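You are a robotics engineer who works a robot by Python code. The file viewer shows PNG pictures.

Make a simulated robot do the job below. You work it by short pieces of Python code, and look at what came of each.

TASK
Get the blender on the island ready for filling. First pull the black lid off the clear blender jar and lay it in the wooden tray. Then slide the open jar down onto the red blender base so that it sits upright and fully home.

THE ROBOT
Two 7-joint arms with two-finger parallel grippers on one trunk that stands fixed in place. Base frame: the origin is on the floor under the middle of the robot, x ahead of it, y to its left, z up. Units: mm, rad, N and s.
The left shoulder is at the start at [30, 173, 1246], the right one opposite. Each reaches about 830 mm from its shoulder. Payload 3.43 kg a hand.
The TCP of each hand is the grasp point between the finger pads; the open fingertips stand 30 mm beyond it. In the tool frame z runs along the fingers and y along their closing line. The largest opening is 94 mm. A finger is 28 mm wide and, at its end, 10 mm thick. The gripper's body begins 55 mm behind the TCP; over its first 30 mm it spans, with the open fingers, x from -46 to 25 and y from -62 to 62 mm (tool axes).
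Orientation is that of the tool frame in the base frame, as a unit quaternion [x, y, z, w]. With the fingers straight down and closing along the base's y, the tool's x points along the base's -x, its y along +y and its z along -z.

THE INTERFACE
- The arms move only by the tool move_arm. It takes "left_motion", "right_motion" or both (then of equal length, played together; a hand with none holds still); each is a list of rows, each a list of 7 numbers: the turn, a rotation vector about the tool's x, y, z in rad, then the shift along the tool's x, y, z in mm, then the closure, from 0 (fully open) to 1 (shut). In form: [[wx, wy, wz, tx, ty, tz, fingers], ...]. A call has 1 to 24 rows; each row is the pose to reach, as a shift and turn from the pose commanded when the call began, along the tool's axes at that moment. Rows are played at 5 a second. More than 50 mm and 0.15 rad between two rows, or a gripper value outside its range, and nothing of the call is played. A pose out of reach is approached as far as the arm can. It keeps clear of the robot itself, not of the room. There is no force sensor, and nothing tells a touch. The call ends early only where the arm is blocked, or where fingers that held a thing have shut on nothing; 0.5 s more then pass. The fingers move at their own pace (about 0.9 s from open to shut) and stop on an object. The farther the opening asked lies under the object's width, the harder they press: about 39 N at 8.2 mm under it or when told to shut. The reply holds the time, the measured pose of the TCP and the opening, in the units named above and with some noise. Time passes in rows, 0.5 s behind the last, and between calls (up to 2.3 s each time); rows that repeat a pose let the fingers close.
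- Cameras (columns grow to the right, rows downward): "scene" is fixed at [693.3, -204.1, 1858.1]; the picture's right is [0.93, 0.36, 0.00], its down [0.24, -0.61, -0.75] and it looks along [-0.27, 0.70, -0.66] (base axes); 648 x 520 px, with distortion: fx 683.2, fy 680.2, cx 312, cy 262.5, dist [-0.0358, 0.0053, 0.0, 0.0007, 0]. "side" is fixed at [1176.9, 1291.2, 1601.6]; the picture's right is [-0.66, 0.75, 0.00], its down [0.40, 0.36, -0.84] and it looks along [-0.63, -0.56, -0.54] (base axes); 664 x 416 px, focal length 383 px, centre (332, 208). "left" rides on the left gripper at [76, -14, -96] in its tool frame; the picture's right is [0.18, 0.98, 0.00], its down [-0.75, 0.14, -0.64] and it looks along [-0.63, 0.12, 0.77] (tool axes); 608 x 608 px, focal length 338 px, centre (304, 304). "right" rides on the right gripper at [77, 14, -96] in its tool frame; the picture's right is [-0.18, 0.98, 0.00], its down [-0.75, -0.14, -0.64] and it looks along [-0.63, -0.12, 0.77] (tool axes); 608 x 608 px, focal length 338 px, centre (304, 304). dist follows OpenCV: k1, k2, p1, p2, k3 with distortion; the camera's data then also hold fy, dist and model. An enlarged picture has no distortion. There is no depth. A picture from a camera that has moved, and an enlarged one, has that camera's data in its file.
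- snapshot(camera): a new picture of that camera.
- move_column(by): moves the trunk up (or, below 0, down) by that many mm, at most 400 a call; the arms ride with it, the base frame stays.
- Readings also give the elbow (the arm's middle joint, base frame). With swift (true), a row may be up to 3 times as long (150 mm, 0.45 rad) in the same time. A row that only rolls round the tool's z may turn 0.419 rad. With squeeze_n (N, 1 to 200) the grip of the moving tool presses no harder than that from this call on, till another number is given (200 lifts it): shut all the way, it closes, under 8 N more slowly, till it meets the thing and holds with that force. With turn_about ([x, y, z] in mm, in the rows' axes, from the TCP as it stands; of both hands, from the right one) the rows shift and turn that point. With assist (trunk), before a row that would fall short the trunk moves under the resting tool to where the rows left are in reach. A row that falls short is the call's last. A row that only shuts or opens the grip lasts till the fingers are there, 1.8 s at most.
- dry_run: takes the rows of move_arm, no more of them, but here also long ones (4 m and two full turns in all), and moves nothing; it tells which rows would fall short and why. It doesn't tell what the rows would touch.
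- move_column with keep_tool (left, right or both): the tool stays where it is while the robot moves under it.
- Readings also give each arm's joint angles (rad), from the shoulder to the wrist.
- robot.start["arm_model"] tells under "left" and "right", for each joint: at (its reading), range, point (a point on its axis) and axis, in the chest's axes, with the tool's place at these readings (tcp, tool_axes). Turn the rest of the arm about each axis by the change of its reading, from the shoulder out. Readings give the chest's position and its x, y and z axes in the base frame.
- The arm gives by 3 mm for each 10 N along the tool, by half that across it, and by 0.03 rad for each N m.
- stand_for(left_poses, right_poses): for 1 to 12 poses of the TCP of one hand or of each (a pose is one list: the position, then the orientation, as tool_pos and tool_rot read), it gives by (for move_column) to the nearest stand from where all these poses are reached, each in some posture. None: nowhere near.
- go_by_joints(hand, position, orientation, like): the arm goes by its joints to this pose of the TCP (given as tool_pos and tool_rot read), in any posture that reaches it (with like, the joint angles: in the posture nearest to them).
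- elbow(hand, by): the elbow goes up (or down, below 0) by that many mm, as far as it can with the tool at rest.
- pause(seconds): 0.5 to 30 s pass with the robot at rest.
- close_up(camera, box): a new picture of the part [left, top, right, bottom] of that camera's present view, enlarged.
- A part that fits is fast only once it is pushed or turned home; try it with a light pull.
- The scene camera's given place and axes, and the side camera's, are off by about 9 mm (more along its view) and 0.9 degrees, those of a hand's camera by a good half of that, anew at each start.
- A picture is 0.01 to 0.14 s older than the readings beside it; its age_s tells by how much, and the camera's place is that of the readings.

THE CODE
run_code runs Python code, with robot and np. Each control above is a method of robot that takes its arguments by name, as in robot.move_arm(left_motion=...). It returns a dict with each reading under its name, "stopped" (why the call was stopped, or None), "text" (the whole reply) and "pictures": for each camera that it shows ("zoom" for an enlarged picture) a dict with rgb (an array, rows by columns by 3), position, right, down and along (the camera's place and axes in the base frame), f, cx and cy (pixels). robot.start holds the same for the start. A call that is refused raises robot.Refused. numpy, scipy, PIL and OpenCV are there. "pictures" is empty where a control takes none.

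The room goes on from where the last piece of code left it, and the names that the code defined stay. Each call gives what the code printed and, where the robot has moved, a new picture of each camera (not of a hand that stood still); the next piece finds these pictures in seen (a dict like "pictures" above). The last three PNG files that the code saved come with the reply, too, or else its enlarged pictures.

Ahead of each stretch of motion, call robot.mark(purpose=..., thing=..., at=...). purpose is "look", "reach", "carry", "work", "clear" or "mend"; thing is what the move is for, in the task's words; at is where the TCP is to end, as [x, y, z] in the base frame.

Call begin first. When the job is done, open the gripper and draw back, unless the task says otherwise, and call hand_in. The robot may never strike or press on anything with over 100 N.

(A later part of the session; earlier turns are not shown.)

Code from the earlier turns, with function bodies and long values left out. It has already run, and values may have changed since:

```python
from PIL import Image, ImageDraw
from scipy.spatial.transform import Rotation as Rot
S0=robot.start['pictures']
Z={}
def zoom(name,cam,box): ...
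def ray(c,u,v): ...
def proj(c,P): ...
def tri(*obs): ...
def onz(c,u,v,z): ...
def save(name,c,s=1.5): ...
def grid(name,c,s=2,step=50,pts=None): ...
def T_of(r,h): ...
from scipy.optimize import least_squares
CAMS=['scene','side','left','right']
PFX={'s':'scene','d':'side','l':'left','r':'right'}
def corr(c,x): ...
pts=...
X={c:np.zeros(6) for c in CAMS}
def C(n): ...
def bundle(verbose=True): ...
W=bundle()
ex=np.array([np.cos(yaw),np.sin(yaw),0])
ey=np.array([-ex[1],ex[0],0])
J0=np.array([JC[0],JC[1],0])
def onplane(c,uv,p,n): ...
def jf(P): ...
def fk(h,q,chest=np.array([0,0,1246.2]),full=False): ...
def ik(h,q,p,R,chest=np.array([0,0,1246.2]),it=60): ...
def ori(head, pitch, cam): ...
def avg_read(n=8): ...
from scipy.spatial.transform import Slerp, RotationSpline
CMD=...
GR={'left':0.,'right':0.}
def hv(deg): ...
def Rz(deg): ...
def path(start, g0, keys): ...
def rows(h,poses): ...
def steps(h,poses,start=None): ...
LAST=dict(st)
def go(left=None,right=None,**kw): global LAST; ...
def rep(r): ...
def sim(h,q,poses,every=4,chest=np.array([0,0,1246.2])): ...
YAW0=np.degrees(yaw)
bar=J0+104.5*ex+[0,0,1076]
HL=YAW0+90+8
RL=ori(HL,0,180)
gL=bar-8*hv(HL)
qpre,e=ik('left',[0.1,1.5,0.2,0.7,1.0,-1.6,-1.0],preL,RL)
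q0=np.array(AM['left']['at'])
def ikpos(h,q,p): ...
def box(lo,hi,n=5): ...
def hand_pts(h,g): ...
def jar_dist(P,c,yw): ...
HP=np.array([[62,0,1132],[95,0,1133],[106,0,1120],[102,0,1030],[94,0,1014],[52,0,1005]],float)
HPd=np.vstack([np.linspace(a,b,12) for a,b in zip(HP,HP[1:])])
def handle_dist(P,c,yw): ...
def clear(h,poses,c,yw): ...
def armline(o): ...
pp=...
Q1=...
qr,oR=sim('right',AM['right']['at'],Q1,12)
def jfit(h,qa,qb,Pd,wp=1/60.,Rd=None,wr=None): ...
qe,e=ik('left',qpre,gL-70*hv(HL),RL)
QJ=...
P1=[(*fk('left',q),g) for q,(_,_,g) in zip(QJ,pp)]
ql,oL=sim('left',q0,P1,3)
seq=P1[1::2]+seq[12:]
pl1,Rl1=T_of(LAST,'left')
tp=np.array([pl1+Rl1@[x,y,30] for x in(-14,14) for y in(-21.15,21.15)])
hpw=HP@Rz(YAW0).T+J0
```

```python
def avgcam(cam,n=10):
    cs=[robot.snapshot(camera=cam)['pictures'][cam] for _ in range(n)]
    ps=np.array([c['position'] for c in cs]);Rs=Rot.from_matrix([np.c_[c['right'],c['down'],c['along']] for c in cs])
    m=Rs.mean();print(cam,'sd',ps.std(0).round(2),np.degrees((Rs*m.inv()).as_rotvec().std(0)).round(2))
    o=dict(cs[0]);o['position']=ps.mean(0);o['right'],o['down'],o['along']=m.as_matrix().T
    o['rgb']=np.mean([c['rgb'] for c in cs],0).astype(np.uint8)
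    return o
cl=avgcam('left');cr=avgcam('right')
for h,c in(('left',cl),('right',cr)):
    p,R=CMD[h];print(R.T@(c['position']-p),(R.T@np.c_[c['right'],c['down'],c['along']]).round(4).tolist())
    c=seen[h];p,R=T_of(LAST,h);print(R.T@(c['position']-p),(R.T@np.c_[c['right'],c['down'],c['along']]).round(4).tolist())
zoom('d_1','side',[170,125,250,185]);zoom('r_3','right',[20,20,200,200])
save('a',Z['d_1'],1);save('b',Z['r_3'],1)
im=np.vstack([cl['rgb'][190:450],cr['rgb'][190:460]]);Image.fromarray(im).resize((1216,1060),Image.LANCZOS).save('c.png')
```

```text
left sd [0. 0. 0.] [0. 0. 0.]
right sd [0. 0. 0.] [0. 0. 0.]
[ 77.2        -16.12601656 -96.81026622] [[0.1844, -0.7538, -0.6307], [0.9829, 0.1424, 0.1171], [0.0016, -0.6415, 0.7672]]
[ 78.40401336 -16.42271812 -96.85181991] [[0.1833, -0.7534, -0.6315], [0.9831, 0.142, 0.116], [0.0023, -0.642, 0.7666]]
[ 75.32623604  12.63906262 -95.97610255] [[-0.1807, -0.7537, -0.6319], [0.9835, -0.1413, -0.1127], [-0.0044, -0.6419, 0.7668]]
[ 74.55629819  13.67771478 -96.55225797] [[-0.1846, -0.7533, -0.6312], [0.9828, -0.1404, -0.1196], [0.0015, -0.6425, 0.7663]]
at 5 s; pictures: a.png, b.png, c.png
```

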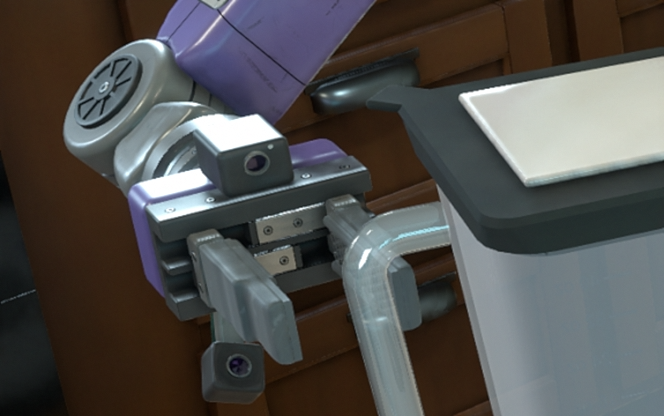

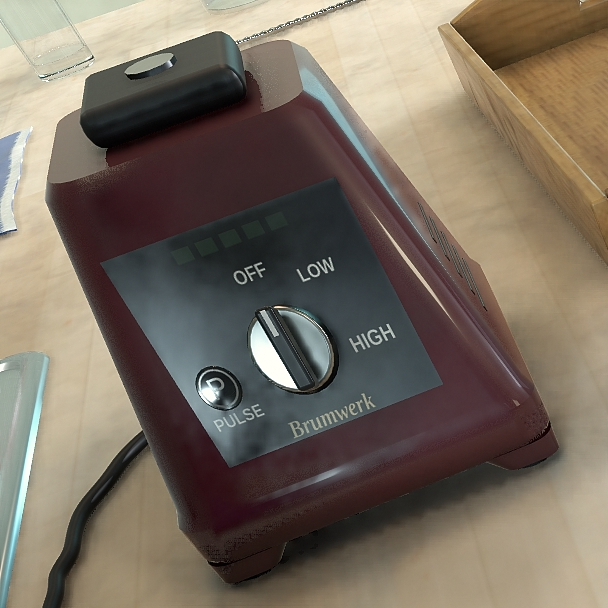

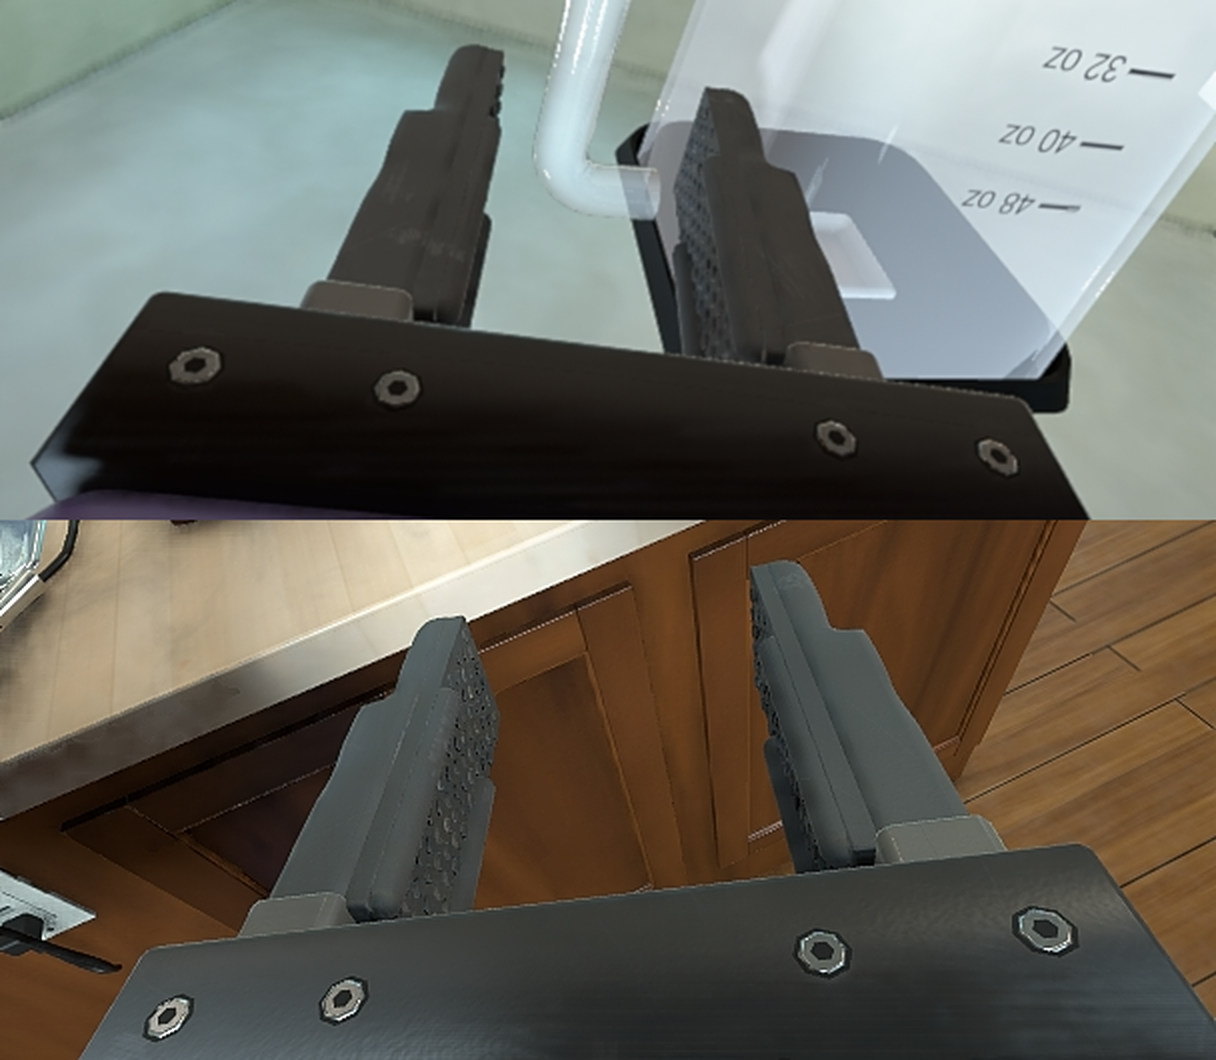

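```python
def mount(h):
    s=1 if h=='left' else -1
    M=np.array([[0.1838*s,-0.7537,-0.6310],[0.9830,0.1411*s,0.1180*s],[0,-0.6419,0.7668]]);U,_,Vt=np.linalg.svd(M)
    return np.array([76.3,-14.3*s,-96.1]),U@Vt
TP={'L0':(np.array([269.,394.1,1296.4]),np.diag([-1.,1,-1])),'R0':(np.array([356.6,68.4,1376.8]),np.diag([-1.,1,-1])),'L1':CMD['left'],'R1':CMD['right']}
Z['l_0']=S0['left'];Z['r_0']=S0['right']
AT={'l_0':'L0','l_base':'L0','l_tray':'L0','r_0':'R0','r_jar':'R0','l_1':'L1','l_2':'L1','r_1':'R1','r_2':'R1','r_3':'R1'}
DT={k:np.zeros(6) for k in TP}
def tpose(k,D=None):
    D=D or DT;d=D.get(k,np.zeros(6));p,R=TP[k];return p+d[3:],Rot.from_rotvec(d[:3]).as_matrix()@R
def C(n,xs=None,D=None):
    xs=xs or X;c=Z[n];h=PFX[n[0]]
    if n in AT:
        p,R=tpose(AT[n],D);mp,mR=mount(h);c=dict(c);c['position']=p+R@mp;c['right'],c['down'],c['along']=(R@mR).T
    return corr(c,xs[h])
G=np.array([25.,22,40,-64,12,0.,30.])  # x0,y1,y2,z0,xt,dt,zt
def tpt(kind,G):
    if kind[0]=='s': return np.array([kind[1]*G[0],np.sign(kind[2])*G[abs(kind[2])],G[3]])
    return np.array([kind[1]*G[4],np.sign(kind[2])*(abs(kind[2])/2+G[5]),G[6]])
tobs=[]
for uv,k in zip([(97.5,372.5),(198.5,384),(418,409.5),(499,418.5)],(-2,-1,1,2)): tobs.append(('l_1',uv,'L1',('s',1,k)))
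for uv,k in zip([(84,438.5),(171.5,430),(411.3,406),(522.5,395)],(-2,-1,1,2)): tobs.append(('r_1',uv,'R1',('s',1,k)))
for uv,k in zip([(171,210),(210,200),(305,176),(343,167)],(-2,-1,1,2)): tobs.append(('d_1',uv,'L1',('s',-1,k)))
tobs+=[('s_lg',(294,176),'L0',('s',-1,-2)),('s_lg',(329,138),'L0',('s',-1,-1)),('s_rg',(224,212),'R0',('s',-1,-2)),('s_rg',(271,157),'R0',('s',-1,-1)),
('s_1',(16,355),'L1',('s',-1,2)),('s_1',(85,394),'L1',('s',-1,1)),('s_1',(259,494),'L1',('s',-1,-1)),
('l_1',(251.5,215.5),'L1',('t',1,-42.3)),('l_1',(353,233.7),'L1',('t',1,42.3)),('r_1',(232,238),'R1',('t',1,-58)),('r_1',(375.5,213.5),'R1',('t',1,58)),
('l_0',(188,205),'L0',('t',1,-94)),('l_0',(410,244),'L0',('t',1,94)),('r_0',(191,244),'R0',('t',1,-94)),('r_0',(421,206),'R0',('t',1,94)),
('s_1',(271,134),'L1',('t',-1,42.3)),('s_1',(440,222),'L1',('t',-1,-42.3)),('s_lg',(450,259),'L0',('t',-1,94)),('s_rg',(466,188),'R0',('t',-1,94)),('s_lg',(370,237),'L0',('t',1,94)),('s_rg',(385,160),'R0',('t',1,94)),
('d_g',(103,191.5),'R0',('t',0,-94)),('d_g',(466.5,339.5),'L0',('t',0,-94)),('d_g',(182.5,208),'R0',('t',0,110)),('d_g',(570,365),'L0',('t',0,110))]
pts['m48a']=pts['m48a'][:2]+[('l_2',(478,330)),('r_2',(205,88))];pts['m48b']=pts['m48b'][:2]+[('l_2',(440,329)),('r_2',(247,78))]
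pts['m8a']=pts['m8a'][:2]+[('r_2',(265,431))];pts['m8b']=pts['m8b'][:2]+[('r_2',(300,424))]
pts['m32a']=[('s_jar',(210,355)),('r_jar',(466,176)),('l_2',(568,205)),('r_2',(230,231))]
pts['m32b']=[('s_jar',(227,365)),('r_jar',(447,205)),('l_2',(525,200)),('r_2',(270,223))]
pts['blade']=pts['blade'][:4]+[('r_2',(310,367))]
for k,uv in dict(pan_tl=(101,263),pan_tr=(338,177),pan_br=(443,384),pan_bl=(229,467)).items(): pts[k]=pts[k][:2]+[('r_3',uv)]
pts['disc']=pts['disc'][:3]+[('r_3',(149,64))];pts['tr_nl']=pts['tr_nl'][:2]+[('r_3',(439,26))]
def bundle(verbose=True):
    global G
    names=list(pts);tk=list(TP)
    P0=np.array([tri(*[(C(n),*uv) for n,uv in pts[k]])[0] for k in names])
    def un(x): return {c:x[6*i:6*i+6] for i,c in enumerate(CAMS)},{k:x[31+6*i:37+6*i] for i,k in enumerate(tk)},x[24:31],x[31+6*len(tk):].reshape(-1,3)
    def res(x):
        xs,D,g,PP=un(x);cc={}
        def cam(n):
            if n not in cc: cc[n]=C(n,xs,D)
            return cc[n]
        r=[(g-[25,22,40,-64,12,0,30])/[1.5,10,10,10,2,1,.7]]
        for c in CAMS:
            s=1 if c in('scene','side') else .55
            r+=[xs[c][:3]/(0.010*s),xs[c][3:]/(np.array([5,5,8])*s)]
        for k in tk: r+=[D[k][:3]/0.003,D[k][3:]/0.6]
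        def ob(n,uv,P):
            c=cam(n);dd=np.linalg.norm(P-c['position']);r.append((proj(c,P)[0]-uv)/c['f']*dd/(0.2+dd*0.0004))
        for n,uv,k,kind in tobs:
            p,R=tpose(k,D);ob(n,uv,p+R@tpt(kind,g))
        for k,P in zip(names,PP):
            for n,uv in pts[k]: ob(n,uv,P)
        return np.concatenate(r)
    s=least_squares(res,np.r_[np.concatenate([X[c] for c in CAMS]),G,np.concatenate([DT.get(k,np.zeros(6)) for k in tk]),P0.ravel()],loss='soft_l1',x_scale='jac',max_nfev=25)
    xs,D,G,_=un(s.x);X.update(xs);DT.update(D)
    for c in CAMS: print(c,np.degrees(X[c][:3]).round(2),X[c][3:].round(1))
    for k in tk: print(k,np.degrees(DT[k][:3]).round(2),DT[k][3:].round(1))
    print('G',G.round(1),'cost',s.cost)
    out={}
    for k in names:
        t=tri(*[(C(n),*uv) for n,uv in pts[k]]);out[k]=t[0]
        if verbose: print(k,t)
    return out
W=bundle()
```

```text
scene [ 0.11 -0.62 -0.76] [ -1.2   0.7 -14.9]
side [-0.36 -0.02  0.08] [-1.3  3.1  4.5]
left [ 0.21  0.06 -0.17] [ 2.8  2.3 -6.3]
right [-0.01  0.14 -0.24] [-1.8 -0.1 -0.6]
L0 [ 0.09 -0.09 -0.01] [ 0.  -0.6  0.4]
R0 [-0.01  0.02 -0.02] [ 0.  -0.  -0.2]
L1 [-0.   -0.05 -0.  ] [ 0.   0.1 -0.3]
R1 [-0.11 -0.3  -0.14] [0.  0.3 0.2]
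G [ 24.8  21.6  39.3 -63.7  13.7   1.1  30.6] cost 350.6138791227268
pl_far (array([ 545.9,  505.8, 1164.3]), [0.4, 0.4])
pl_right (array([ 636.8,  471.5, 1164.7]), [0.2, 0.2])
pl_near (array([ 602.9,  380.7, 1164.2]), [0.7, 0.5, 0.8])
pl_left (array([ 512.4,  414.4, 1164.3]), [0.3, 0.3])
tabF (array([ 530.8,  541.9, 1160.3]), [0.2, 0.2])
tabN (array([ 618.1,  343.9, 1159.5]), [0.3, 0.3])
blade (array([574.2, 441.9, 973.4]), [1.2, 0.8, 1.5, 1.6, 2.1])
disc (array([ 271.6,  619.2, 1086.8]), [0.1, 0.4, 0.3, 0.2])
pan_tl (array([ 221.6,  547.9, 1046.1]), [0.1, 0.3, 0.2])
pan_tr (array([ 325.3,  550.3, 1045.9]), [0.5, 0.3, 0.6])
pan_br (array([326. , 517.2, 968.5]), [0.4, 0.4, 0.5])
pan_bl (array([222.9, 515.3, 968.6]), [0.1, 0.9, 1.0])
tr_nl (array([ 424.6,  681.1, 1001.1]), [32.0, 35.0, 60.6])
tr_fl (array([ 399.8, 1136.2,  962.9]), [0.0, 0.0])
tr_fr (array([ 706.1, 1157.2,  964.9]), [0.6, 0.6])
tr_nr (array([739.4, 701.7, 963.8]), [0.2, 0.2])
tr_nr_b (array([739.7, 701.7, 921.1]), [0.1, 0.1])
m48a (array([ 536.4,  391.4, 1079.2]), [0.2, 0.2, 0.1, 0.2])
m48b (array([ 548.1,  387.1, 1079.6]), [0.2, 0.2, 0.3, 0.3])
m8a (array([539.1, 397.7, 980.6]), [0.1, 0.1, 0.1])
m8b (array([550.7, 393.7, 980.8]), [0.7, 0.4, 0.3])
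tr_nl_b (array([432.4, 678.8, 922.2]), [0.2, 0.2])
m32a (array([ 537.7,  392.4, 1042.6]), [1.5, 0.8, 0.3, 0.8])
m32b (array([ 549.3,  388.5, 1042.8]), [0.9, 0.9, 0.1, 0.3])
at 5 s; pictures: none, as the robot has not moved
```

```python
pts['tr_nl']=pts['tr_nl'][:2];pts['tr_fl']=pts['tr_fl'][:2]+[('r_3',(439,26))]
W=bundle()
JC=np.mean([W[k] for k in('pl_far','pl_right','pl_near','pl_left')],0);J0=np.array([JC[0],JC[1],0]);print(JC)
for n,l in(('d_handle',[(216,160),(250,300)]),('s_handle',[(438,210),(372,400)]),('l_1',[(294,200),(282,262),(325,105),(345,75),(410,70),(300,285),(328,286),(281,200),(309,200)])):
    print(n,[jf(onplane(C(n),uv,J0,ey)).tolist() for uv in l])
bar=J0+104.3*ex+[0,0,1076];gL=bar-8*hv(HL);print(gL,CMD['left'][1].T@(gL-CMD['left'][0]))
```

```text
scene [ 0.11 -0.64 -0.64] [ -0.9   0.6 -15.5]
side [-0.26  0.02  0.12] [-2.1  5.5  4.6]
left [ 0.26  0.06 -0.17] [ 2.8  2.6 -6.5]
right [ 0.02  0.11 -0.24] [-1.7  0.2 -0.8]
L0 [ 0.06 -0.05  0.  ] [-0.  -0.3  0.4]
R0 [-0.02  0.05 -0.03] [-0.2 -0.  -0. ]
L1 [ 0.   -0.03 -0.02] [-0.2 -0.  -0.4]
R1 [-0.12 -0.26 -0.08] [0.3 0.4 0.1]
G [ 24.7  21.6  39.3 -64.   13.7   1.1  30.3] cost 55.32132500135566
pl_far (array([ 545.9,  505.8, 1164. ]), [0.3, 0.3])
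pl_right (array([ 636.8,  471.3, 1164.3]), [0.2, 0.2])
pl_near (array([ 602.8,  380.6, 1163.9]), [0.6, 0.5, 0.8])
pl_left (array([ 512.4,  414.3, 1164.2]), [0.2, 0.2])
tabF (array([ 530.9,  542. , 1160. ]), [0.1, 0.1])
tabN (array([ 618. ,  343.7, 1159.3]), [0.3, 0.3])
blade (array([573.9, 441.9, 973.2]), [1.0, 0.5, 1.5, 1.7, 2.3])
disc (array([ 271.3,  619.4, 1086.8]), [0.2, 0.1, 0.3, 0.1])
pan_tl (array([ 221.1,  548.1, 1046.2]), [0.2, 0.3, 0.1])
pan_tr (array([ 324.9,  550.5, 1046. ]), [0.4, 0.3, 0.5])
pan_br (array([325.5, 517.3, 968.6]), [0.4, 0.3, 0.4])
pan_bl (array([222.3, 515.5, 968.7]), [0.1, 0.9, 1.0])
tr_nl (array([431.2, 679.3, 961.4]), [0.6, 0.6])
tr_fl (array([ 400.7, 1136.2,  962.6]), [0.6, 0.2, 0.4])
tr_fr (array([ 706.7, 1157. ,  963.9]), [0.7, 0.7])
tr_nr (array([739.5, 701.4, 963.1]), [0.1, 0.1])
tr_nr_b (array([739.7, 701.3, 920.3]), [0.0, 0.0])
m48a (array([ 536.1,  391.2, 1079.2]), [0.3, 0.2, 0.1, 0.2])
m48b (array([ 547.8,  386.9, 1079.7]), [0.2, 0.2, 0.3, 0.2])
m8a (array([538.7, 397.3, 980.7]), [0.2, 0.1, 0.2])
m8b (array([550.3, 393.3, 980.9]), [0.5, 0.4, 0.2])
tr_nl_b (array([432.1, 679.3, 921.4]), [0.2, 0.2])
m32a (array([ 537.3,  392.2, 1042.6]), [1.7, 0.9, 0.4, 0.8])
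m32b (array([ 549. ,  388.3, 1042.8]), [1.0, 0.9, 0.2, 0.3])
[ 574.475  443.    1164.1  ]
d_handle [[106.2, -0.0, 1096.0], [103.0, 0.0, 1029.2]]
s_handle [[106.7, 0.0, 1117.9], [100.9, -0.0, 1026.5]]
l_1 [[105.9, 0.0, 1072.1], [106.6, 0.0, 1113.5], [99.3, -0.0, 1023.9], [93.0, -0.0, 1010.8], [63.4, -0.0, 1003.7], [91.7, 0.0, 1130.7], [72.1, -0.0, 1129.9], [113.1, 0.0, 1073.0], [97.5, 0.0, 1071.0]]
[ 670.44046603  398.66749048 1076.        ] [-0.         -1.74147736 71.32835167]
at 5 s; pictures: none, as the robot has not moved
```

```python
RL=ori(HL,0,177.3);bar=J0+105*ex+[0,0,1076];gL=bar-8*hv(HL)
P=path(CMD['left'],GR['left'],[(2,gL-42*hv(HL),RL,.55),(5,gL,RL,.55)])+[(gL,RL,1.)]
robot.mark(purpose='reach',thing='clear blender jar (handle)',at=[float(v) for v in gL])
r=go(P)
```

```text
stopped: None
left [ 671.2  399.  1075.8] dp [ 0.1  0.6 -0.2] drot(deg,base) [0.33 1.01 0.03] w 17.9 elbow [348.6, 190.2, 1189.1] q [0.084, 1.62, -0.251, 0.422, 1.346, -1.367, -1.129]
right [ 395.    -9.2 1110.5] dp [0.  0.8 0.5] drot(deg,base) [-0.25 -0.34 -0.03] w 58.2 elbow [272.6, -207.1, 1459.0] q [-0.225, 0.763, -0.428, 2.34, 1.829, 1.237, 0.033]
chest [0.8, 0.2, 1246.9] t 7.7
at 8 s; pictures: scene, left, side
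```

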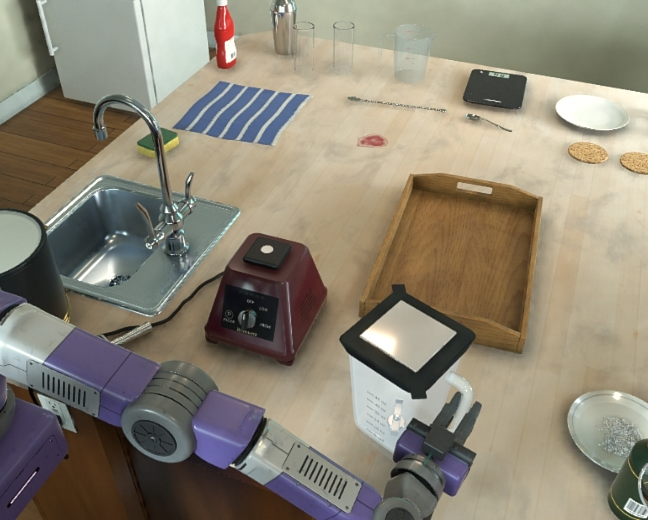

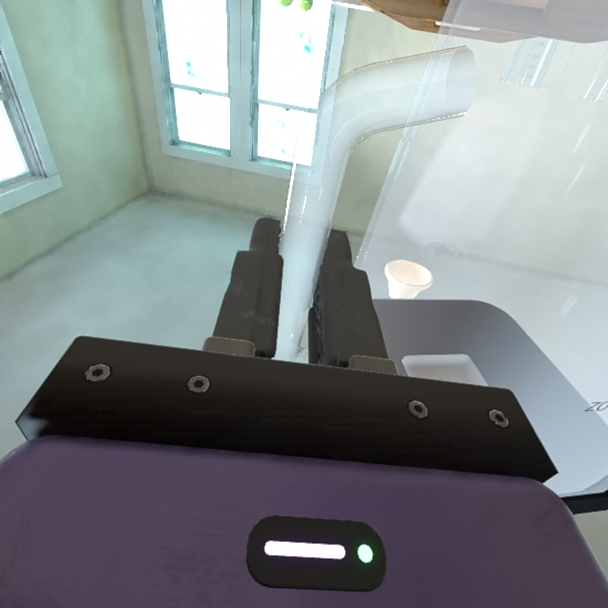

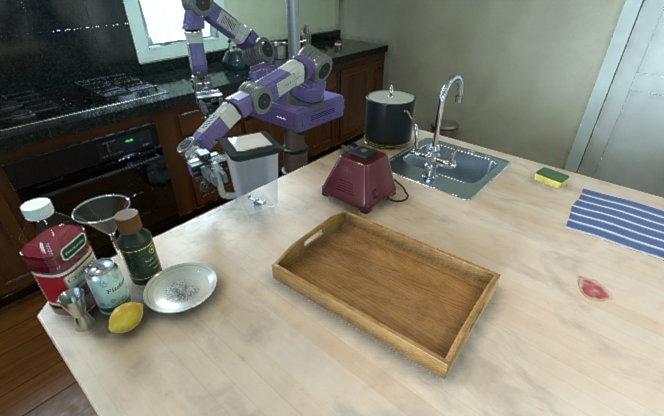

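```python
RLc=ori(HL,0,174.8)
J1=np.array([570.,440,0])
ang=90*(lambda s:3*s**2-2*s**3)(np.linspace(0,1,18)[1:])
P=[(gL+[0,0,4],ori(HL,0,176.2),1.),(gL+[0,0,12],ori(HL,0,175.2),1.),(gL+[0,0,19],RLc,1.)]
P+=[(J0+(J1-J0)*a/90+Rz(-a)@(gL-J0)+[0,0,np.interp(a,[0,8,70,90],[22,25,25,18])],Rz(-a)@RLc,1.) for a in ang]
print(steps('left',P));_=sim('left',LAST['left_joint angles'],P,5)
d=robot.dry_run(left_motion=rows('left',P))['text'];print(d)
if 'every row' in d:
    robot.mark(purpose='carry',thing='clear blender jar',at=[float(v) for v in P[-1][0]-[0,0,18]])
    r=go(P)
    zoom('s_4','scene',[310,250,510,480]);zoom('d_4','side',[195,105,315,225])
```

```text
(np.float64(15.2), 0.138)
l 5 tcp [ 668.  393. 1099.] q [ 0.02  1.43 -0.27  0.78  1.3  -1.35 -0.99] err 0.0 elb [ 354.  193. 1252.] wr [ 612.  195. 1099.]
l 10 tcp [ 629.  352. 1101.] q [-0.12  1.11 -0.42  1.63  0.75 -1.25 -0.34] err 0.0 elb [ 333.  191. 1360.] wr [ 483.  209. 1101.]
l 15 tcp [ 560.  335. 1101.] q [-0.03  0.98 -0.64  2.05 -0.21 -1.52  0.12] err 0.0 elb [ 314.  240. 1388.] wr [ 356.  312. 1101.]
l 20 tcp [ 525.  343. 1094.] q [ 0.09  1.01 -0.78  2.   -0.66 -1.71  0.23] err 0.0 elb [ 313.  273. 1371.] wr [ 325.  388. 1094.]
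every row is in reach
stopped: None
left [ 525.5  343.4 1092.6] dp [ 0.1  0.  -1.4] drot(deg,base) [-0.19  0.33  0.24] w 17.5 elbow [310.2, 276.3, 1372.2] q [0.103, 0.997, -0.763, 2.004, -0.67, -1.691, 0.218]
right [ 395.3   -9.8 1110.5] dp [0.3 0.2 0.5] drot(deg,base) [-0.25 -0.34 -0.03] w 58.2 elbow [275.3, -208.2, 1458.8] q [-0.225, 0.763, -0.428, 2.34, 1.831, 1.237, 0.031]
chest [0.7, 1.0, 1246.1] t 12.1
at 12 s; pictures: scene, left, side, 072_zoom.png, 073_zoom.png
```

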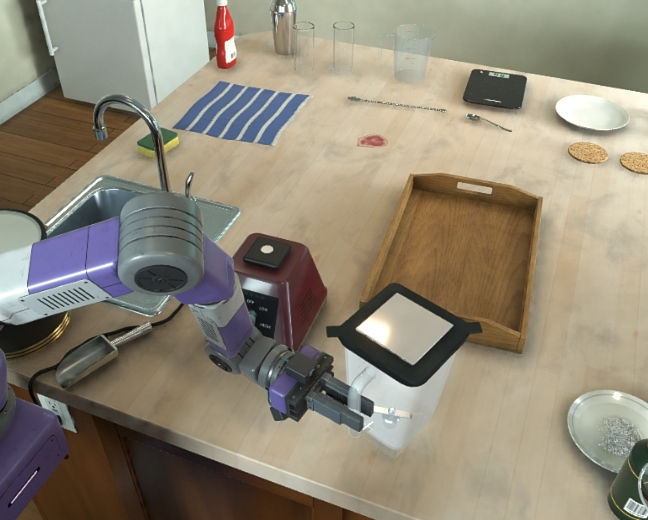

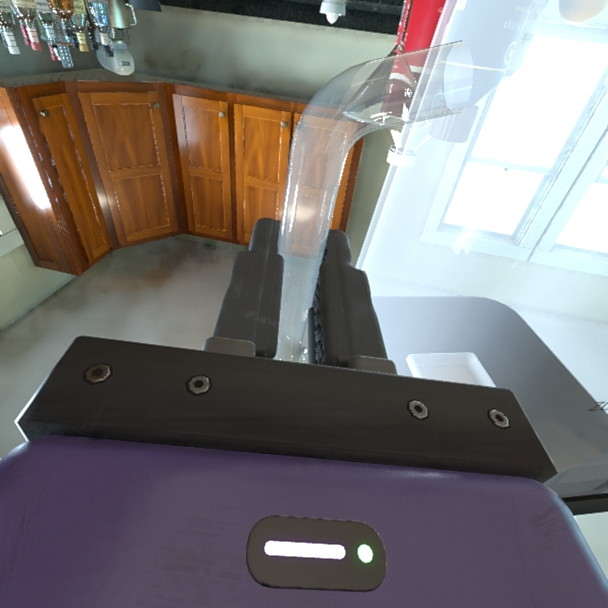

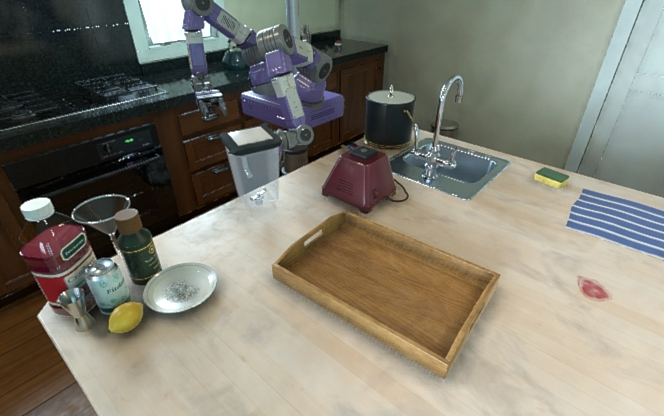

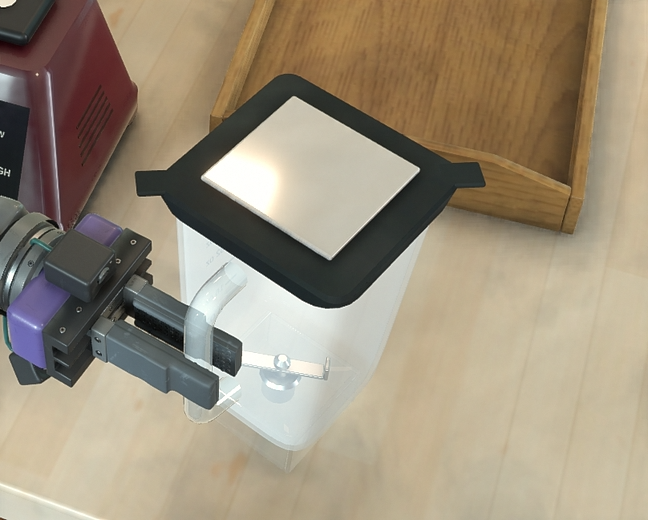

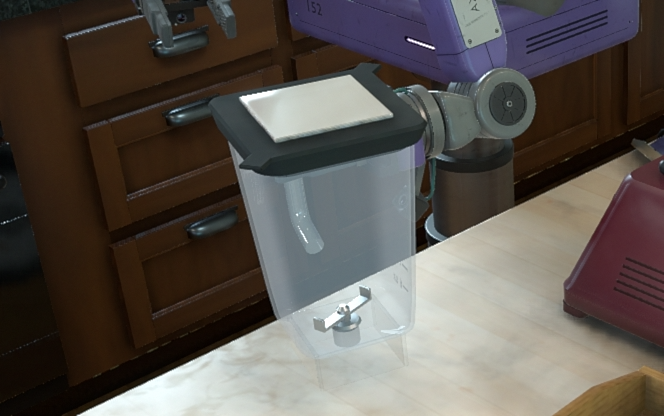

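```python
ZC=920.8
JM={'far':[-48.5,48.5,243.3],'right':[48.5,48.5,243.3],'near':[48.5,-48.5,243.3],'left':[-48.5,-48.5,243.3],'blade':[0,0,52.5]}
def jarfit(obs,p0,yw0):
    def res(x):
        R=Rot.from_rotvec([x[3],x[4],0]).as_matrix()@Rz(x[5]);r=[]
        for n,k,uv in obs:
            c=C(n);P=x[:3]+R@np.array(JM[k] if isinstance(k,str) else k,float);r+=list((proj(c,P)[0]-uv)/c['f']*np.linalg.norm(P-c['position']))
        return np.array(r)
    s=least_squares(res,np.r_[p0,0,0,yw0],x_scale='jac');x=s.x
    print('bottom',x[:3].round(1),'tilt about x,y',np.degrees(x[3:5]).round(2),'yaw',x[5].round(2),'res',s.fun.round(1))
    return x[:3],Rot.from_rotvec([x[3],x[4],0]).as_matrix()@Rz(x[5])
_=jarfit([('s_jar','far',(301,78)),('s_jar','right',(442,161)),('s_jar','near',(337,262)),('s_jar','left',(193,169)),('s_jar','blade',(288,378)),
('d_jar','far',(416,111)),('d_jar','right',(287,136)),('d_jar','near',(250,89)),('d_jar','left',(372,67)),('d_jar','blade',(359,317))],[574,443,921],-20)
pj,Rj=jarfit([('s_4','far',(420,169)),('s_4','right',(331,258)),('s_4','near',(201,177)),('s_4','left',(294,96)),('s_4','blade',(282,361)),
('d_4','far',(275,138)),('d_4','right',(238,97)),('d_4','near',(351,75)),('d_4','left',(393,115)),('d_4','blade',(343,306))],[570,440,938],-110)
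```

```text
bottom [574.7 442.5 921. ] tilt about x,y [-0.19  0.02] yaw -20.5 res [-0.6 -0.4  0.3  0.1  0.1  0.2 -0.5 -0.4  0.2 -0.1 -0.2 -0.1 -0.3  0.6 -0.   0.2  0.2 -0.3 -0.3  0.1]
bottom [565.9 439.4 936.4] tilt about x,y [-0.12  0.85] yaw -109.34 res [ 0.  -0.1 -0.7 -0.  -0.2 -0.4 -0.2 -0.   0.2 -0.6  0.   1.4  0.7  0.3 -0.6 -0.1 -0.3 -0.7 -0.9 -0. ]
at 12 s; pictures: none, as the robot has not moved
```

```python
def jar_dist(P,c,yw):
    L=(P-c)@Rz(yw);z=P[:,2]-c[2]
    hw=np.interp(z,[921,954,955,1140,1157,1165],[41,41,54,67,71,71])
    dxy=np.linalg.norm(np.maximum(np.abs(L[:,:2])-(hw[:,None]-14),0),axis=1)-14
    d=np.where(z>1165,np.hypot(np.maximum(dxy,0),z-1165),dxy)
    for t in([71,-71,1159],[-71,71,1159]): d=np.minimum(d,np.linalg.norm(L-t,axis=1)-11)
    return d
pc,Rc=CMD['left'];Rfix=Rot.from_euler('y',-0.6,degrees=True).as_matrix()
Rdn=Rfix@Rz(-90)@ori(HL,0,175.3)
PD=[(pc-[0,0,7],Rc,1.),(pc-[0,0,14],Rdn,1.),(pc-[0,0,17.5],Rdn,1.),(pc-[0,0,17.5],Rdn,.62)]
J1=np.array([567.5,439.5,0]);YAW1=-109.3
HT=YAW1+135;RT=ori(HT,0,90);gT=J1+[0,0,1158]-124*hv(HT)
pd=PD[-1][0];back=pd-72*Rdn[:,2]
sl=Slerp([0,1],Rot.from_matrix([Rdn,RT]))
PL=path(PD[-1][:2],.62,[(3,pd-45*Rdn[:,2],Rdn,.62),(6,pd-88*Rdn[:,2]+[0,-6,8],sl(.18).as_matrix(),.62),(12,[415,360,1135],sl(.68).as_matrix(),.62),(17,gT-36*hv(HT),RT,.62)])
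print(steps('left',PL,PD[-1][:2]));clear('left',PL,J1,YAW1);_,oL=sim('left',LAST['left_joint angles'],PL,6)
RR=ori(YAW1+180,15,0);gR=J1+98*hv(YAW1)+[0,0,1022]
PR=path(CMD['right'],.4,[(17,gR-68*RR[:,2],RR,.5)])
print(steps('right',PR));clear('right',PR+[(gR,RR,.5)],J1,YAW1);_,oR=sim('right',LAST['right_joint angles'],PR,6)
def hands_gap(a,b):
    A=np.vstack(list(hand_pts('left',a[2]).values()))@a[1].T+a[0];B=np.vstack(list(hand_pts('right',b[2]).values()))@b[1].T+b[0]
    from scipy.spatial import cKDTree
    return int(cKDTree(A).query(B)[0].min())
print([hands_gap(a,b) for a,b in zip(PL,PR)],hands_gap((gT,RT,.6),(gR,RR,.8)))
print([int(np.linalg.norm(armline(a)[:,None]-armline(b)[None],axis=2).min()) for a,b in zip(oL,oR)])
```

```text
(np.float64(18.5), 0.134)
1 [ 517.  346. 1076.] {'f+': (8, 8), 'f-': (56, 7), 'body': (13, 61), 'cam': (63, 86)}
2 [ 499.  350. 1076.] {'f+': (10, 9), 'f-': (58, 7), 'body': (32, 80), 'cam': (78, 105)}
3 [ 481.  353. 1076.] {'f+': (13, 19), 'f-': (61, 18), 'body': (48, 98), 'cam': (94, 123)}
4 [ 466.  355. 1077.] {'f+': (17, 32), 'f-': (63, 32), 'body': (60, 113), 'cam': (109, 140)}
5 [ 450.  356. 1080.] {'f+': (22, 46), 'f-': (64, 46), 'body': (71, 127), 'cam': (125, 157)}
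6 [ 440.  356. 1084.] {'f+': (27, 56), 'f-': (65, 56), 'body': (78, 137), 'cam': (136, 169)}
7 [ 433.  357. 1089.] {'f+': (32, 62), 'f-': (65, 61), 'body': (82, 142), 'cam': (143, 177)}
8 [ 427.  358. 1098.] {'f+': (36, 67), 'f-': (64, 66), 'body': (87, 147), 'cam': (150, 184)}
9 [ 422.  358. 1108.] {'f+': (31, 72), 'f-': (63, 70), 'body': (94, 152), 'cam': (149, 190)}
10 [ 418.  359. 1118.] {'f+': (28, 77), 'f-': (62, 72), 'body': (101, 155), 'cam': (147, 195)}
11 [ 416.  359. 1128.] {'f+': (26, 80), 'f-': (60, 74), 'body': (106, 156), 'cam': (146, 199)}
12 [ 415.  360. 1135.] {'f+': (26, 82), 'f-': (54, 75), 'body': (109, 155), 'cam': (146, 201)}
13 [ 416.  362. 1141.] {'f+': (25, 83), 'f-': (47, 74), 'body': (110, 152), 'cam': (144, 201)}
14 [ 418.  364. 1147.] {'f+': (24, 83), 'f-': (39, 72), 'body': (109, 148), 'cam': (142, 201)}
15 [ 420.  367. 1153.] {'f+': (22, 83), 'f-': (32, 71), 'body': (107, 143), 'cam': (140, 200)}
16 [ 422.  369. 1157.] {'f+': (22, 83), 'f-': (26, 71), 'body': (104, 138), 'cam': (138, 199)}
17 [ 423.  370. 1158.] {'f+': (23, 83), 'f-': (24, 72), 'body': (103, 134), 'cam': (138, 199)}
l 6 tcp [ 440.  356. 1084.] q [ 0.1   1.01 -0.89  2.27 -0.66 -1.89 -0.1 ] err 0.0 elb [ 311.  279. 1370.] wr [ 236.  379. 1097.]
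l 12 tcp [ 415.  360. 1135.] q [-0.25  0.95 -1.07  2.54 -0.22 -1.77 -0.67] err 8.5 elb [ 302.  196. 1421.] wr [ 222.  313. 1157.]
l 13 tcp [ 416.  362. 1141.] q [-0.3   0.96 -1.08  2.54 -0.14 -1.75 -0.74] err 13.2 elb [ 301.  184. 1424.] wr [ 228.  307. 1160.]
l 14 tcp [ 418.  364. 1147.] q [-0.34  0.97 -1.09  2.54 -0.07 -1.72 -0.8 ] err 14.0 elb [ 301.  172. 1425.] wr [ 233.  301. 1163.]
l 15 tcp [ 420.  367. 1153.] q [-0.38  0.99 -1.1   2.54  0.01 -1.7  -0.87] err 12.1 elb [ 301.  161. 1424.] wr [ 237.  295. 1164.]
l 16 tcp [ 422.  369. 1157.] q [-0.4   1.02 -1.1   2.54  0.09 -1.69 -0.93] err 8.6 elb [ 303.  149. 1420.] wr [ 240.  289. 1162.]
l 17 tcp [ 423.  370. 1158.] q [-0.42  1.06 -1.09  2.54  0.17 -1.68 -1.  ] err 4.9 elb [ 306.  138. 1413.] wr [ 242.  282. 1158.]
(np.float64(28.7), 0.001)
14 [ 504.  261. 1045.] {'f+': (96, 49), 'f-': (96, 50), 'body': (170, 122), 'cam': (170, 132)}
15 [ 509.  274. 1042.] {'f+': (82, 37), 'f-': (82, 37), 'body': (159, 108), 'cam': (156, 117)}
16 [ 512.  282. 1040.] {'f+': (73, 29), 'f-': (73, 30), 'body': (150, 99), 'cam': (147, 108)}
17 [ 513.  285. 1040.] {'f+': (70, 27), 'f-': (70, 27), 'body': (147, 96), 'cam': (144, 105)}
18 [ 535.  347. 1022.] {'f+': (6, 14), 'f-': (6, 14), 'body': (83, 31), 'cam': (82, 37)}
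r 6 tcp [ 429.   74. 1090.] q [-0.34  0.92 -0.3   2.17  2.04  1.15  0.06] err 0.0 elb [ 295. -154. 1432.] wr [ 361. -112. 1143.]
r 12 tcp [ 489.  223. 1054.] q [-0.49  1.23 -0.15  1.68  2.23  0.93  0.19] err 0.0 elb [ 311.  -65. 1366.] wr [ 422.   37. 1107.]
r 17 tcp [ 513.  285. 1040.] q [-0.53  1.38 -0.12  1.39  2.22  0.8   0.31] err 0.0 elb [ 311.  -31. 1325.] wr [ 448.   98. 1093.]
[269, 261, 247, 226, 203, 180, 157, 136, 120, 110, 99, 92, 91, 88, 85, 84, 84] 58
[342, 334, 319, 299, 277, 253, 229, 207, 187, 171, 160, 154, 151, 153, 156, 159, 161]
at 12 s; pictures: none, as the robot has not moved
```

```python
sh=np.array([18,12,0.])
PD=[(pc+.3*sh-[0,0,2],Rc,1.),(pc+.75*sh-[0,0,6],Rdn,1.),(pc+sh-[0,0,12],Rdn,1.),(pc+sh-[0,0,16],Rdn,1.),(pc+sh-[0,0,17.5],Rdn,1.),(pc+sh-[0,0,17.5],Rdn,.62)]
J1=np.array([567.5,439.5,0])+sh
robot.mark(purpose='carry',thing='clear blender jar',at=[float(v) for v in PD[-1][0]])
r=go(PD)
zoom('s_5','scene',[325,250,525,480]);zoom('d_5','side',[188,110,308,230])
```

```text
stopped: None
left [ 543.6  355.2 1078. ] dp [ 0.2 -0.2  1.5] drot(deg,base) [-0.1   0.22  0.21] w 35.7 elbow [315.9, 284.0, 1349.4] q [0.152, 1.054, -0.733, 1.888, -0.658, -1.669, 0.25]
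right [ 394.9  -10.1 1110.5] dp [-0.1 -0.1  0.5] drot(deg,base) [-0.25 -0.34 -0.03] w 58.2 elbow [275.3, -208.2, 1458.8] q [-0.225, 0.764, -0.428, 2.339, 1.831, 1.237, 0.031]
chest [0.3, 0.8, 1246.2] t 13.7
at 14 s; pictures: scene, left, side, 076_zoom.png, 077_zoom.png
```

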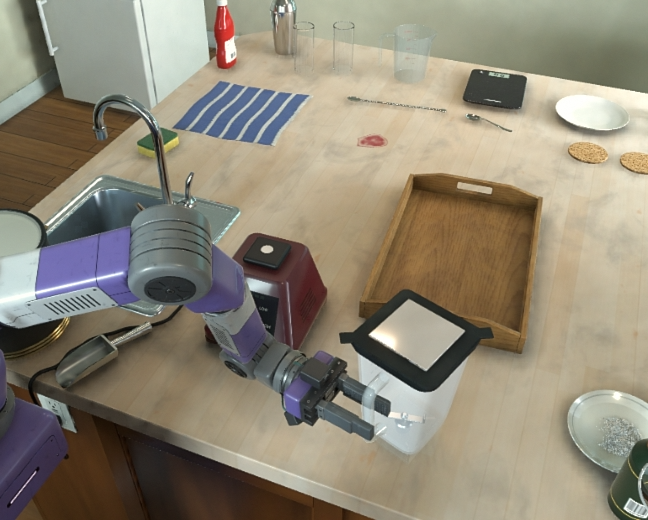

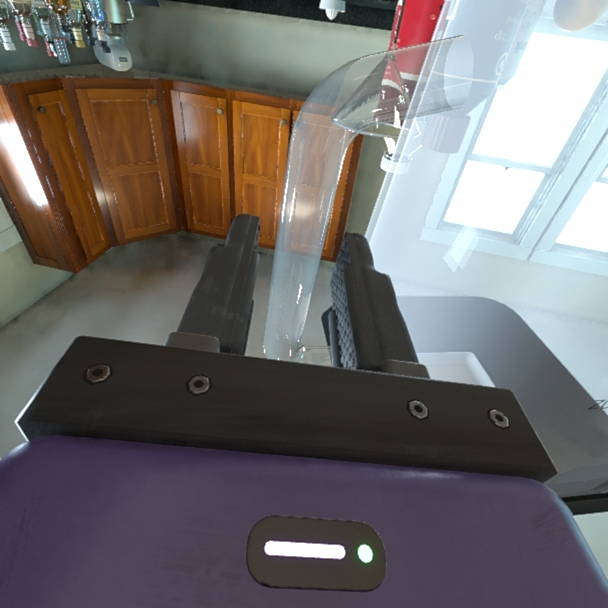

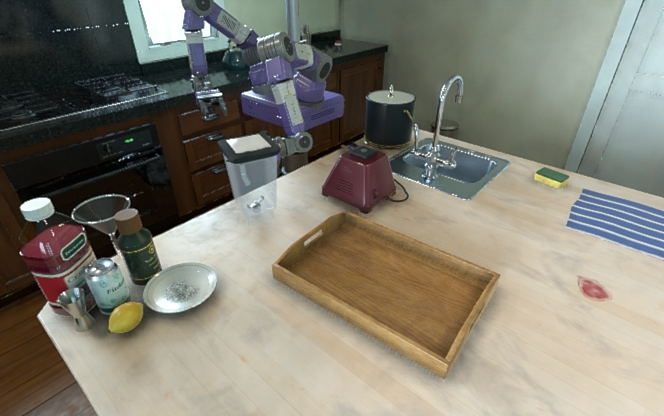

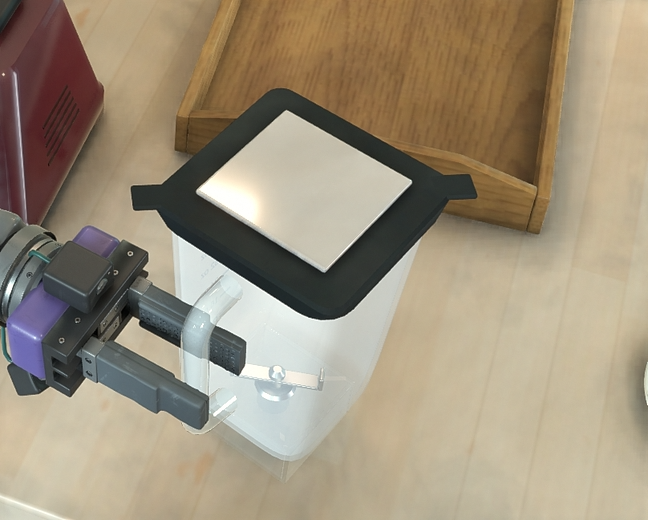

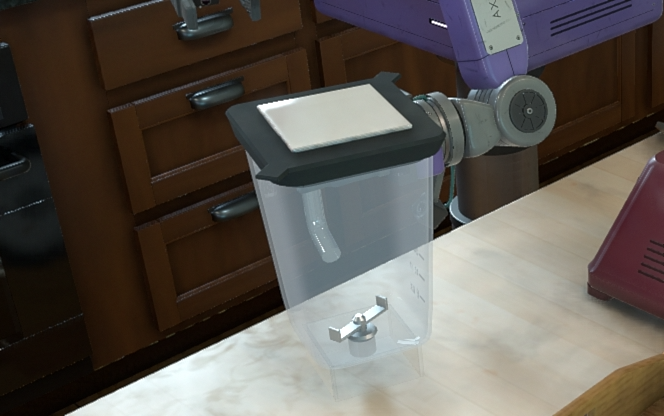

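```python
pj,Rj=jarfit([('s_5','far',(412,181)),('s_5','right',(325,271)),('s_5','near',(196,191)),('s_5','left',(287,109)),('s_5','blade',(277,371)),
('d_5','far',(292,149)),('d_5','right',(256,105)),('d_5','near',(369,83)),('d_5','left',(412,125)),('d_5','blade',(360,315))],[585,451,921],-110)
J1=np.array([pj[0],pj[1],0])+[0,.5,0];YAW1=np.degrees(np.arctan2(Rj[1,0],Rj[0,0]))
print('tab tip',tri((C('s_5'),131.5,197),(C('d_5'),390,72)))
HT=YAW1+135;RT=ori(HT,0,90);gT=J1+[0,0,1157]-124*hv(HT)
pd=CMD['left'][0];sl=Slerp([0,1],Rot.from_matrix([Rdn,RT]))
PL=path(CMD['left'],.62,[(3,pd-45*Rdn[:,2],Rdn,.62),(6,pd-86*Rdn[:,2]+[0,-5,8],sl(.18).as_matrix(),.62),(12,[435,375,1135],sl(.68).as_matrix(),.62),(17,gT-34*hv(HT),RT,.62)])
print(steps('left',PL));clear('left',PL[2::3],J1,YAW1);_,oL=sim('left',LAST['left_joint angles'],PL,6)
RR=ori(YAW1+180,15,0);gR=J1+98*hv(YAW1)+[0,0,1022]
PR=path(CMD['right'],.4,[(17,gR-66*RR[:,2],RR,.5)])
print(steps('right',PR));_,oR=sim('right',LAST['right_joint angles'],PR+[(gR,RR,.5)],6)
print([hands_gap(a,b) for a,b in zip(PL,PR)])
print([int(np.linalg.norm(armline(a)[:,None]-armline(b)[None],axis=2).min()) for a,b in zip(oL,oR)])
print(robot.dry_run(left_motion=rows('left',PL+[(gT,RT,.6),(gT+[0,0,60],RT,.6)]),right_motion=rows('right',PR+[(gR,RR,.5)]*2))['text'])
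```

```text
bottom [585.3 449.8 921.3] tilt about x,y [-0.01  0.14] yaw -109.42 res [ 0.3  0.1 -0.1 -0.4 -0.1 -0.5 -0.5  0.4 -0.4 -0.6  0.1  0.4  0.3  0.6  0.1  0.3 -0.7 -0.8 -1.   0.2]
tab tip (array([ 487.5,  403.7, 1160. ]), [0.2, 0.2])
(np.float64(18.6), 0.134)
1 [ 499.  365. 1076.] {'f+': (12, 20), 'f-': (60, 18), 'body': (48, 98), 'cam': (93, 123)}
2 [ 459.  369. 1084.] {'f+': (25, 54), 'f-': (63, 54), 'body': (76, 135), 'cam': (133, 167)}
3 [ 442.  372. 1108.] {'f+': (28, 71), 'f-': (59, 67), 'body': (91, 149), 'cam': (147, 188)}
4 [ 435.  375. 1135.] {'f+': (22, 81), 'f-': (51, 72), 'body': (106, 152), 'cam': (143, 199)}
5 [ 440.  380. 1152.] {'f+': (20, 82), 'f-': (30, 70), 'body': (104, 140), 'cam': (138, 198)}
l 6 tcp [ 459.  369. 1084.] q [ 0.11  1.   -0.88  2.19 -0.66 -1.82 -0.06] err 0.0 elb [ 309.  281. 1371.] wr [ 256.  392. 1097.]
l 12 tcp [ 435.  375. 1135.] q [-0.25  0.95 -1.08  2.47 -0.23 -1.7  -0.65] err 0.0 elb [ 302.  199. 1421.] wr [ 237.  326. 1157.]
l 17 tcp [ 443.  382. 1157.] q [-0.42  1.07 -1.11  2.47  0.16 -1.62 -0.98] err 0.0 elb [ 309.  139. 1409.] wr [ 258.  294. 1157.]
(np.float64(30.3), 0.001)
r 6 tcp [ 434.   78. 1090.] q [-0.34  0.93 -0.29  2.15  2.05  1.15  0.07] err 0.0 elb [ 296. -152. 1431.] wr [ 366. -108. 1143.]
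r 12 tcp [ 503.  234. 1054.] q [-0.49  1.26 -0.15  1.6   2.21  0.9   0.24] err 0.0 elb [ 312.  -60. 1358.] wr [ 436.   47. 1107.]
r 18 tcp [ 553.  358. 1022.] q [-0.57  1.67 -0.11  0.82  2.01  0.61  0.66] err 0.0 elb [ 299.    8. 1242.] wr [ 487.  171. 1075.]
[285, 276, 260, 238, 213, 188, 162, 139, 121, 109, 102, 94, 91, 88, 84, 82, 83]
[346, 346, 333, 312, 288, 264, 239, 215, 193, 176, 163, 156, 152, 153, 155, 158, 160]
every row is in reach
at 14 s; pictures: scene, side
```

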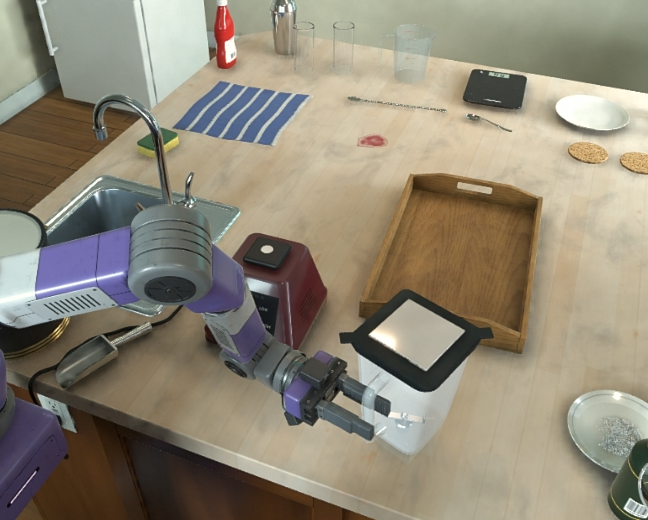

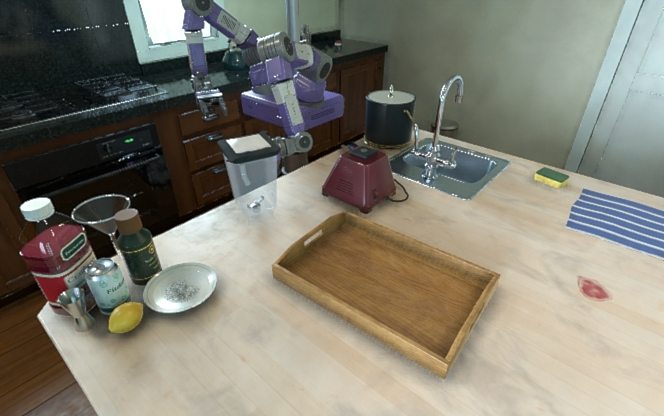

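```python
robot.mark(purpose='reach',thing='black lid (tab) and clear blender jar (handle)',at=[float(v) for v in gT])
r=go(PL,PR)
```

```text
stopped: None
left [ 442.   382.5 1157.4] dp [-0.8  0.4  0.4] drot(deg,base) [ 0.04  0.07 -0.11] w 35.7 elbow [305.7, 154.8, 1416.1] q [-0.389, 1.018, -1.08, 2.473, 0.131, -1.628, -1.044]
right [ 532.1  299.  1037.9] dp [ 0.6  1.2 -1.2] drot(deg,base) [ 0.07 -0.04 -0.21] w 46.1 elbow [309.1, -24.3, 1308.4] q [-0.532, 1.435, -0.113, 1.26, 2.166, 0.752, 0.387]
chest [0.6, -0.0, 1245.8] t 17.9
at 18 s; pictures: scene, right, left, side
```

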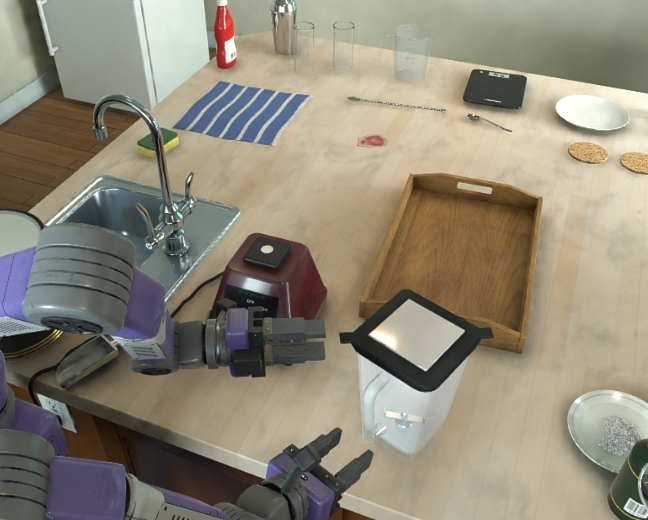

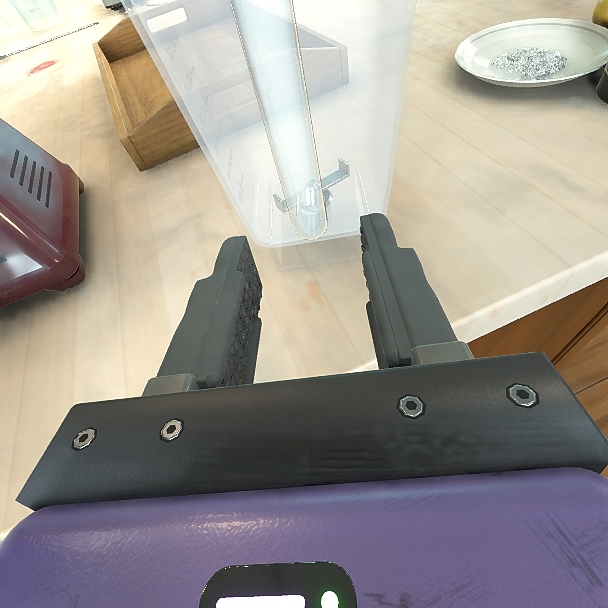

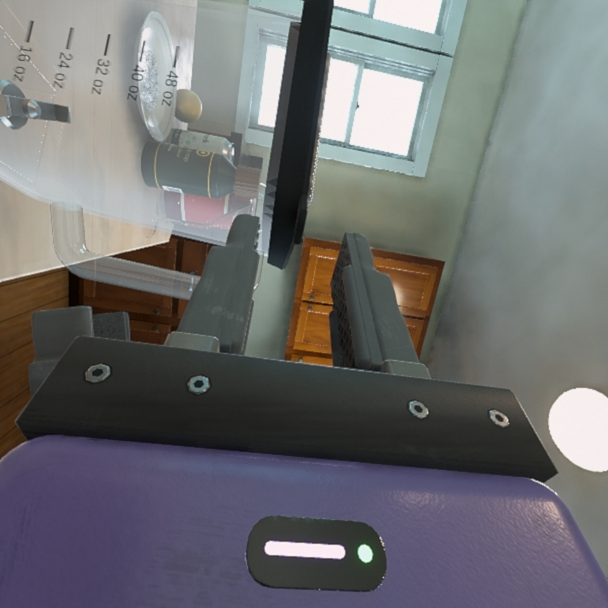

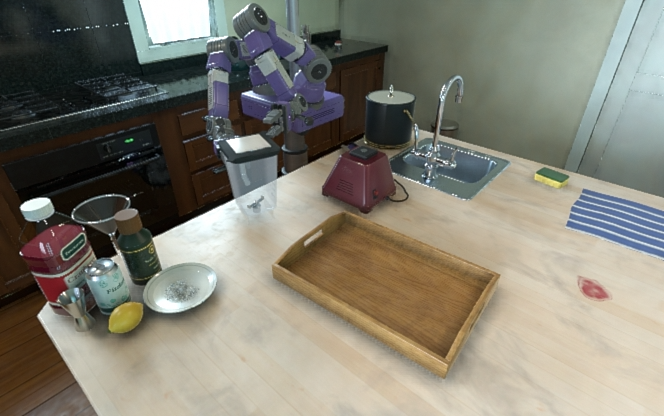

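```python
TP['L2']=CMD['left'];TP['R2']=CMD['right']
zoom('l_6','left',[225,160,365,300]);AT['l_6']='L2'
zoom('r_6','right',[200,80,420,300]);AT['r_6']='R2'
zoom('s_6','scene',[290,305,390,385])
def bright(c,gam=.45):
    o=dict(c);o['rgb']=(255*(c['rgb']/255.)**gam).astype(np.uint8);return o
u=hv(HT);l=hv(HT+90)
tabpts=np.array([J1-d*u+w*l+[0,0,1160] for d in(108,92) for w in(9.5,-9.5)])
grid('a',bright(C('l_6')),1.5,pts=tabpts)
grid('b',C('r_6'),1,pts=HPd[::6]@Rz(YAW1).T+J1)
p,R=CMD['left']
grid('c',bright(C('s_6'),.6),1,pts=np.vstack([tabpts,[p+R@[x,18.9,30.3] for x in(-13.7,13.7)]]))
```

```text
at 18 s; pictures: a.png, b.png, c.png
```

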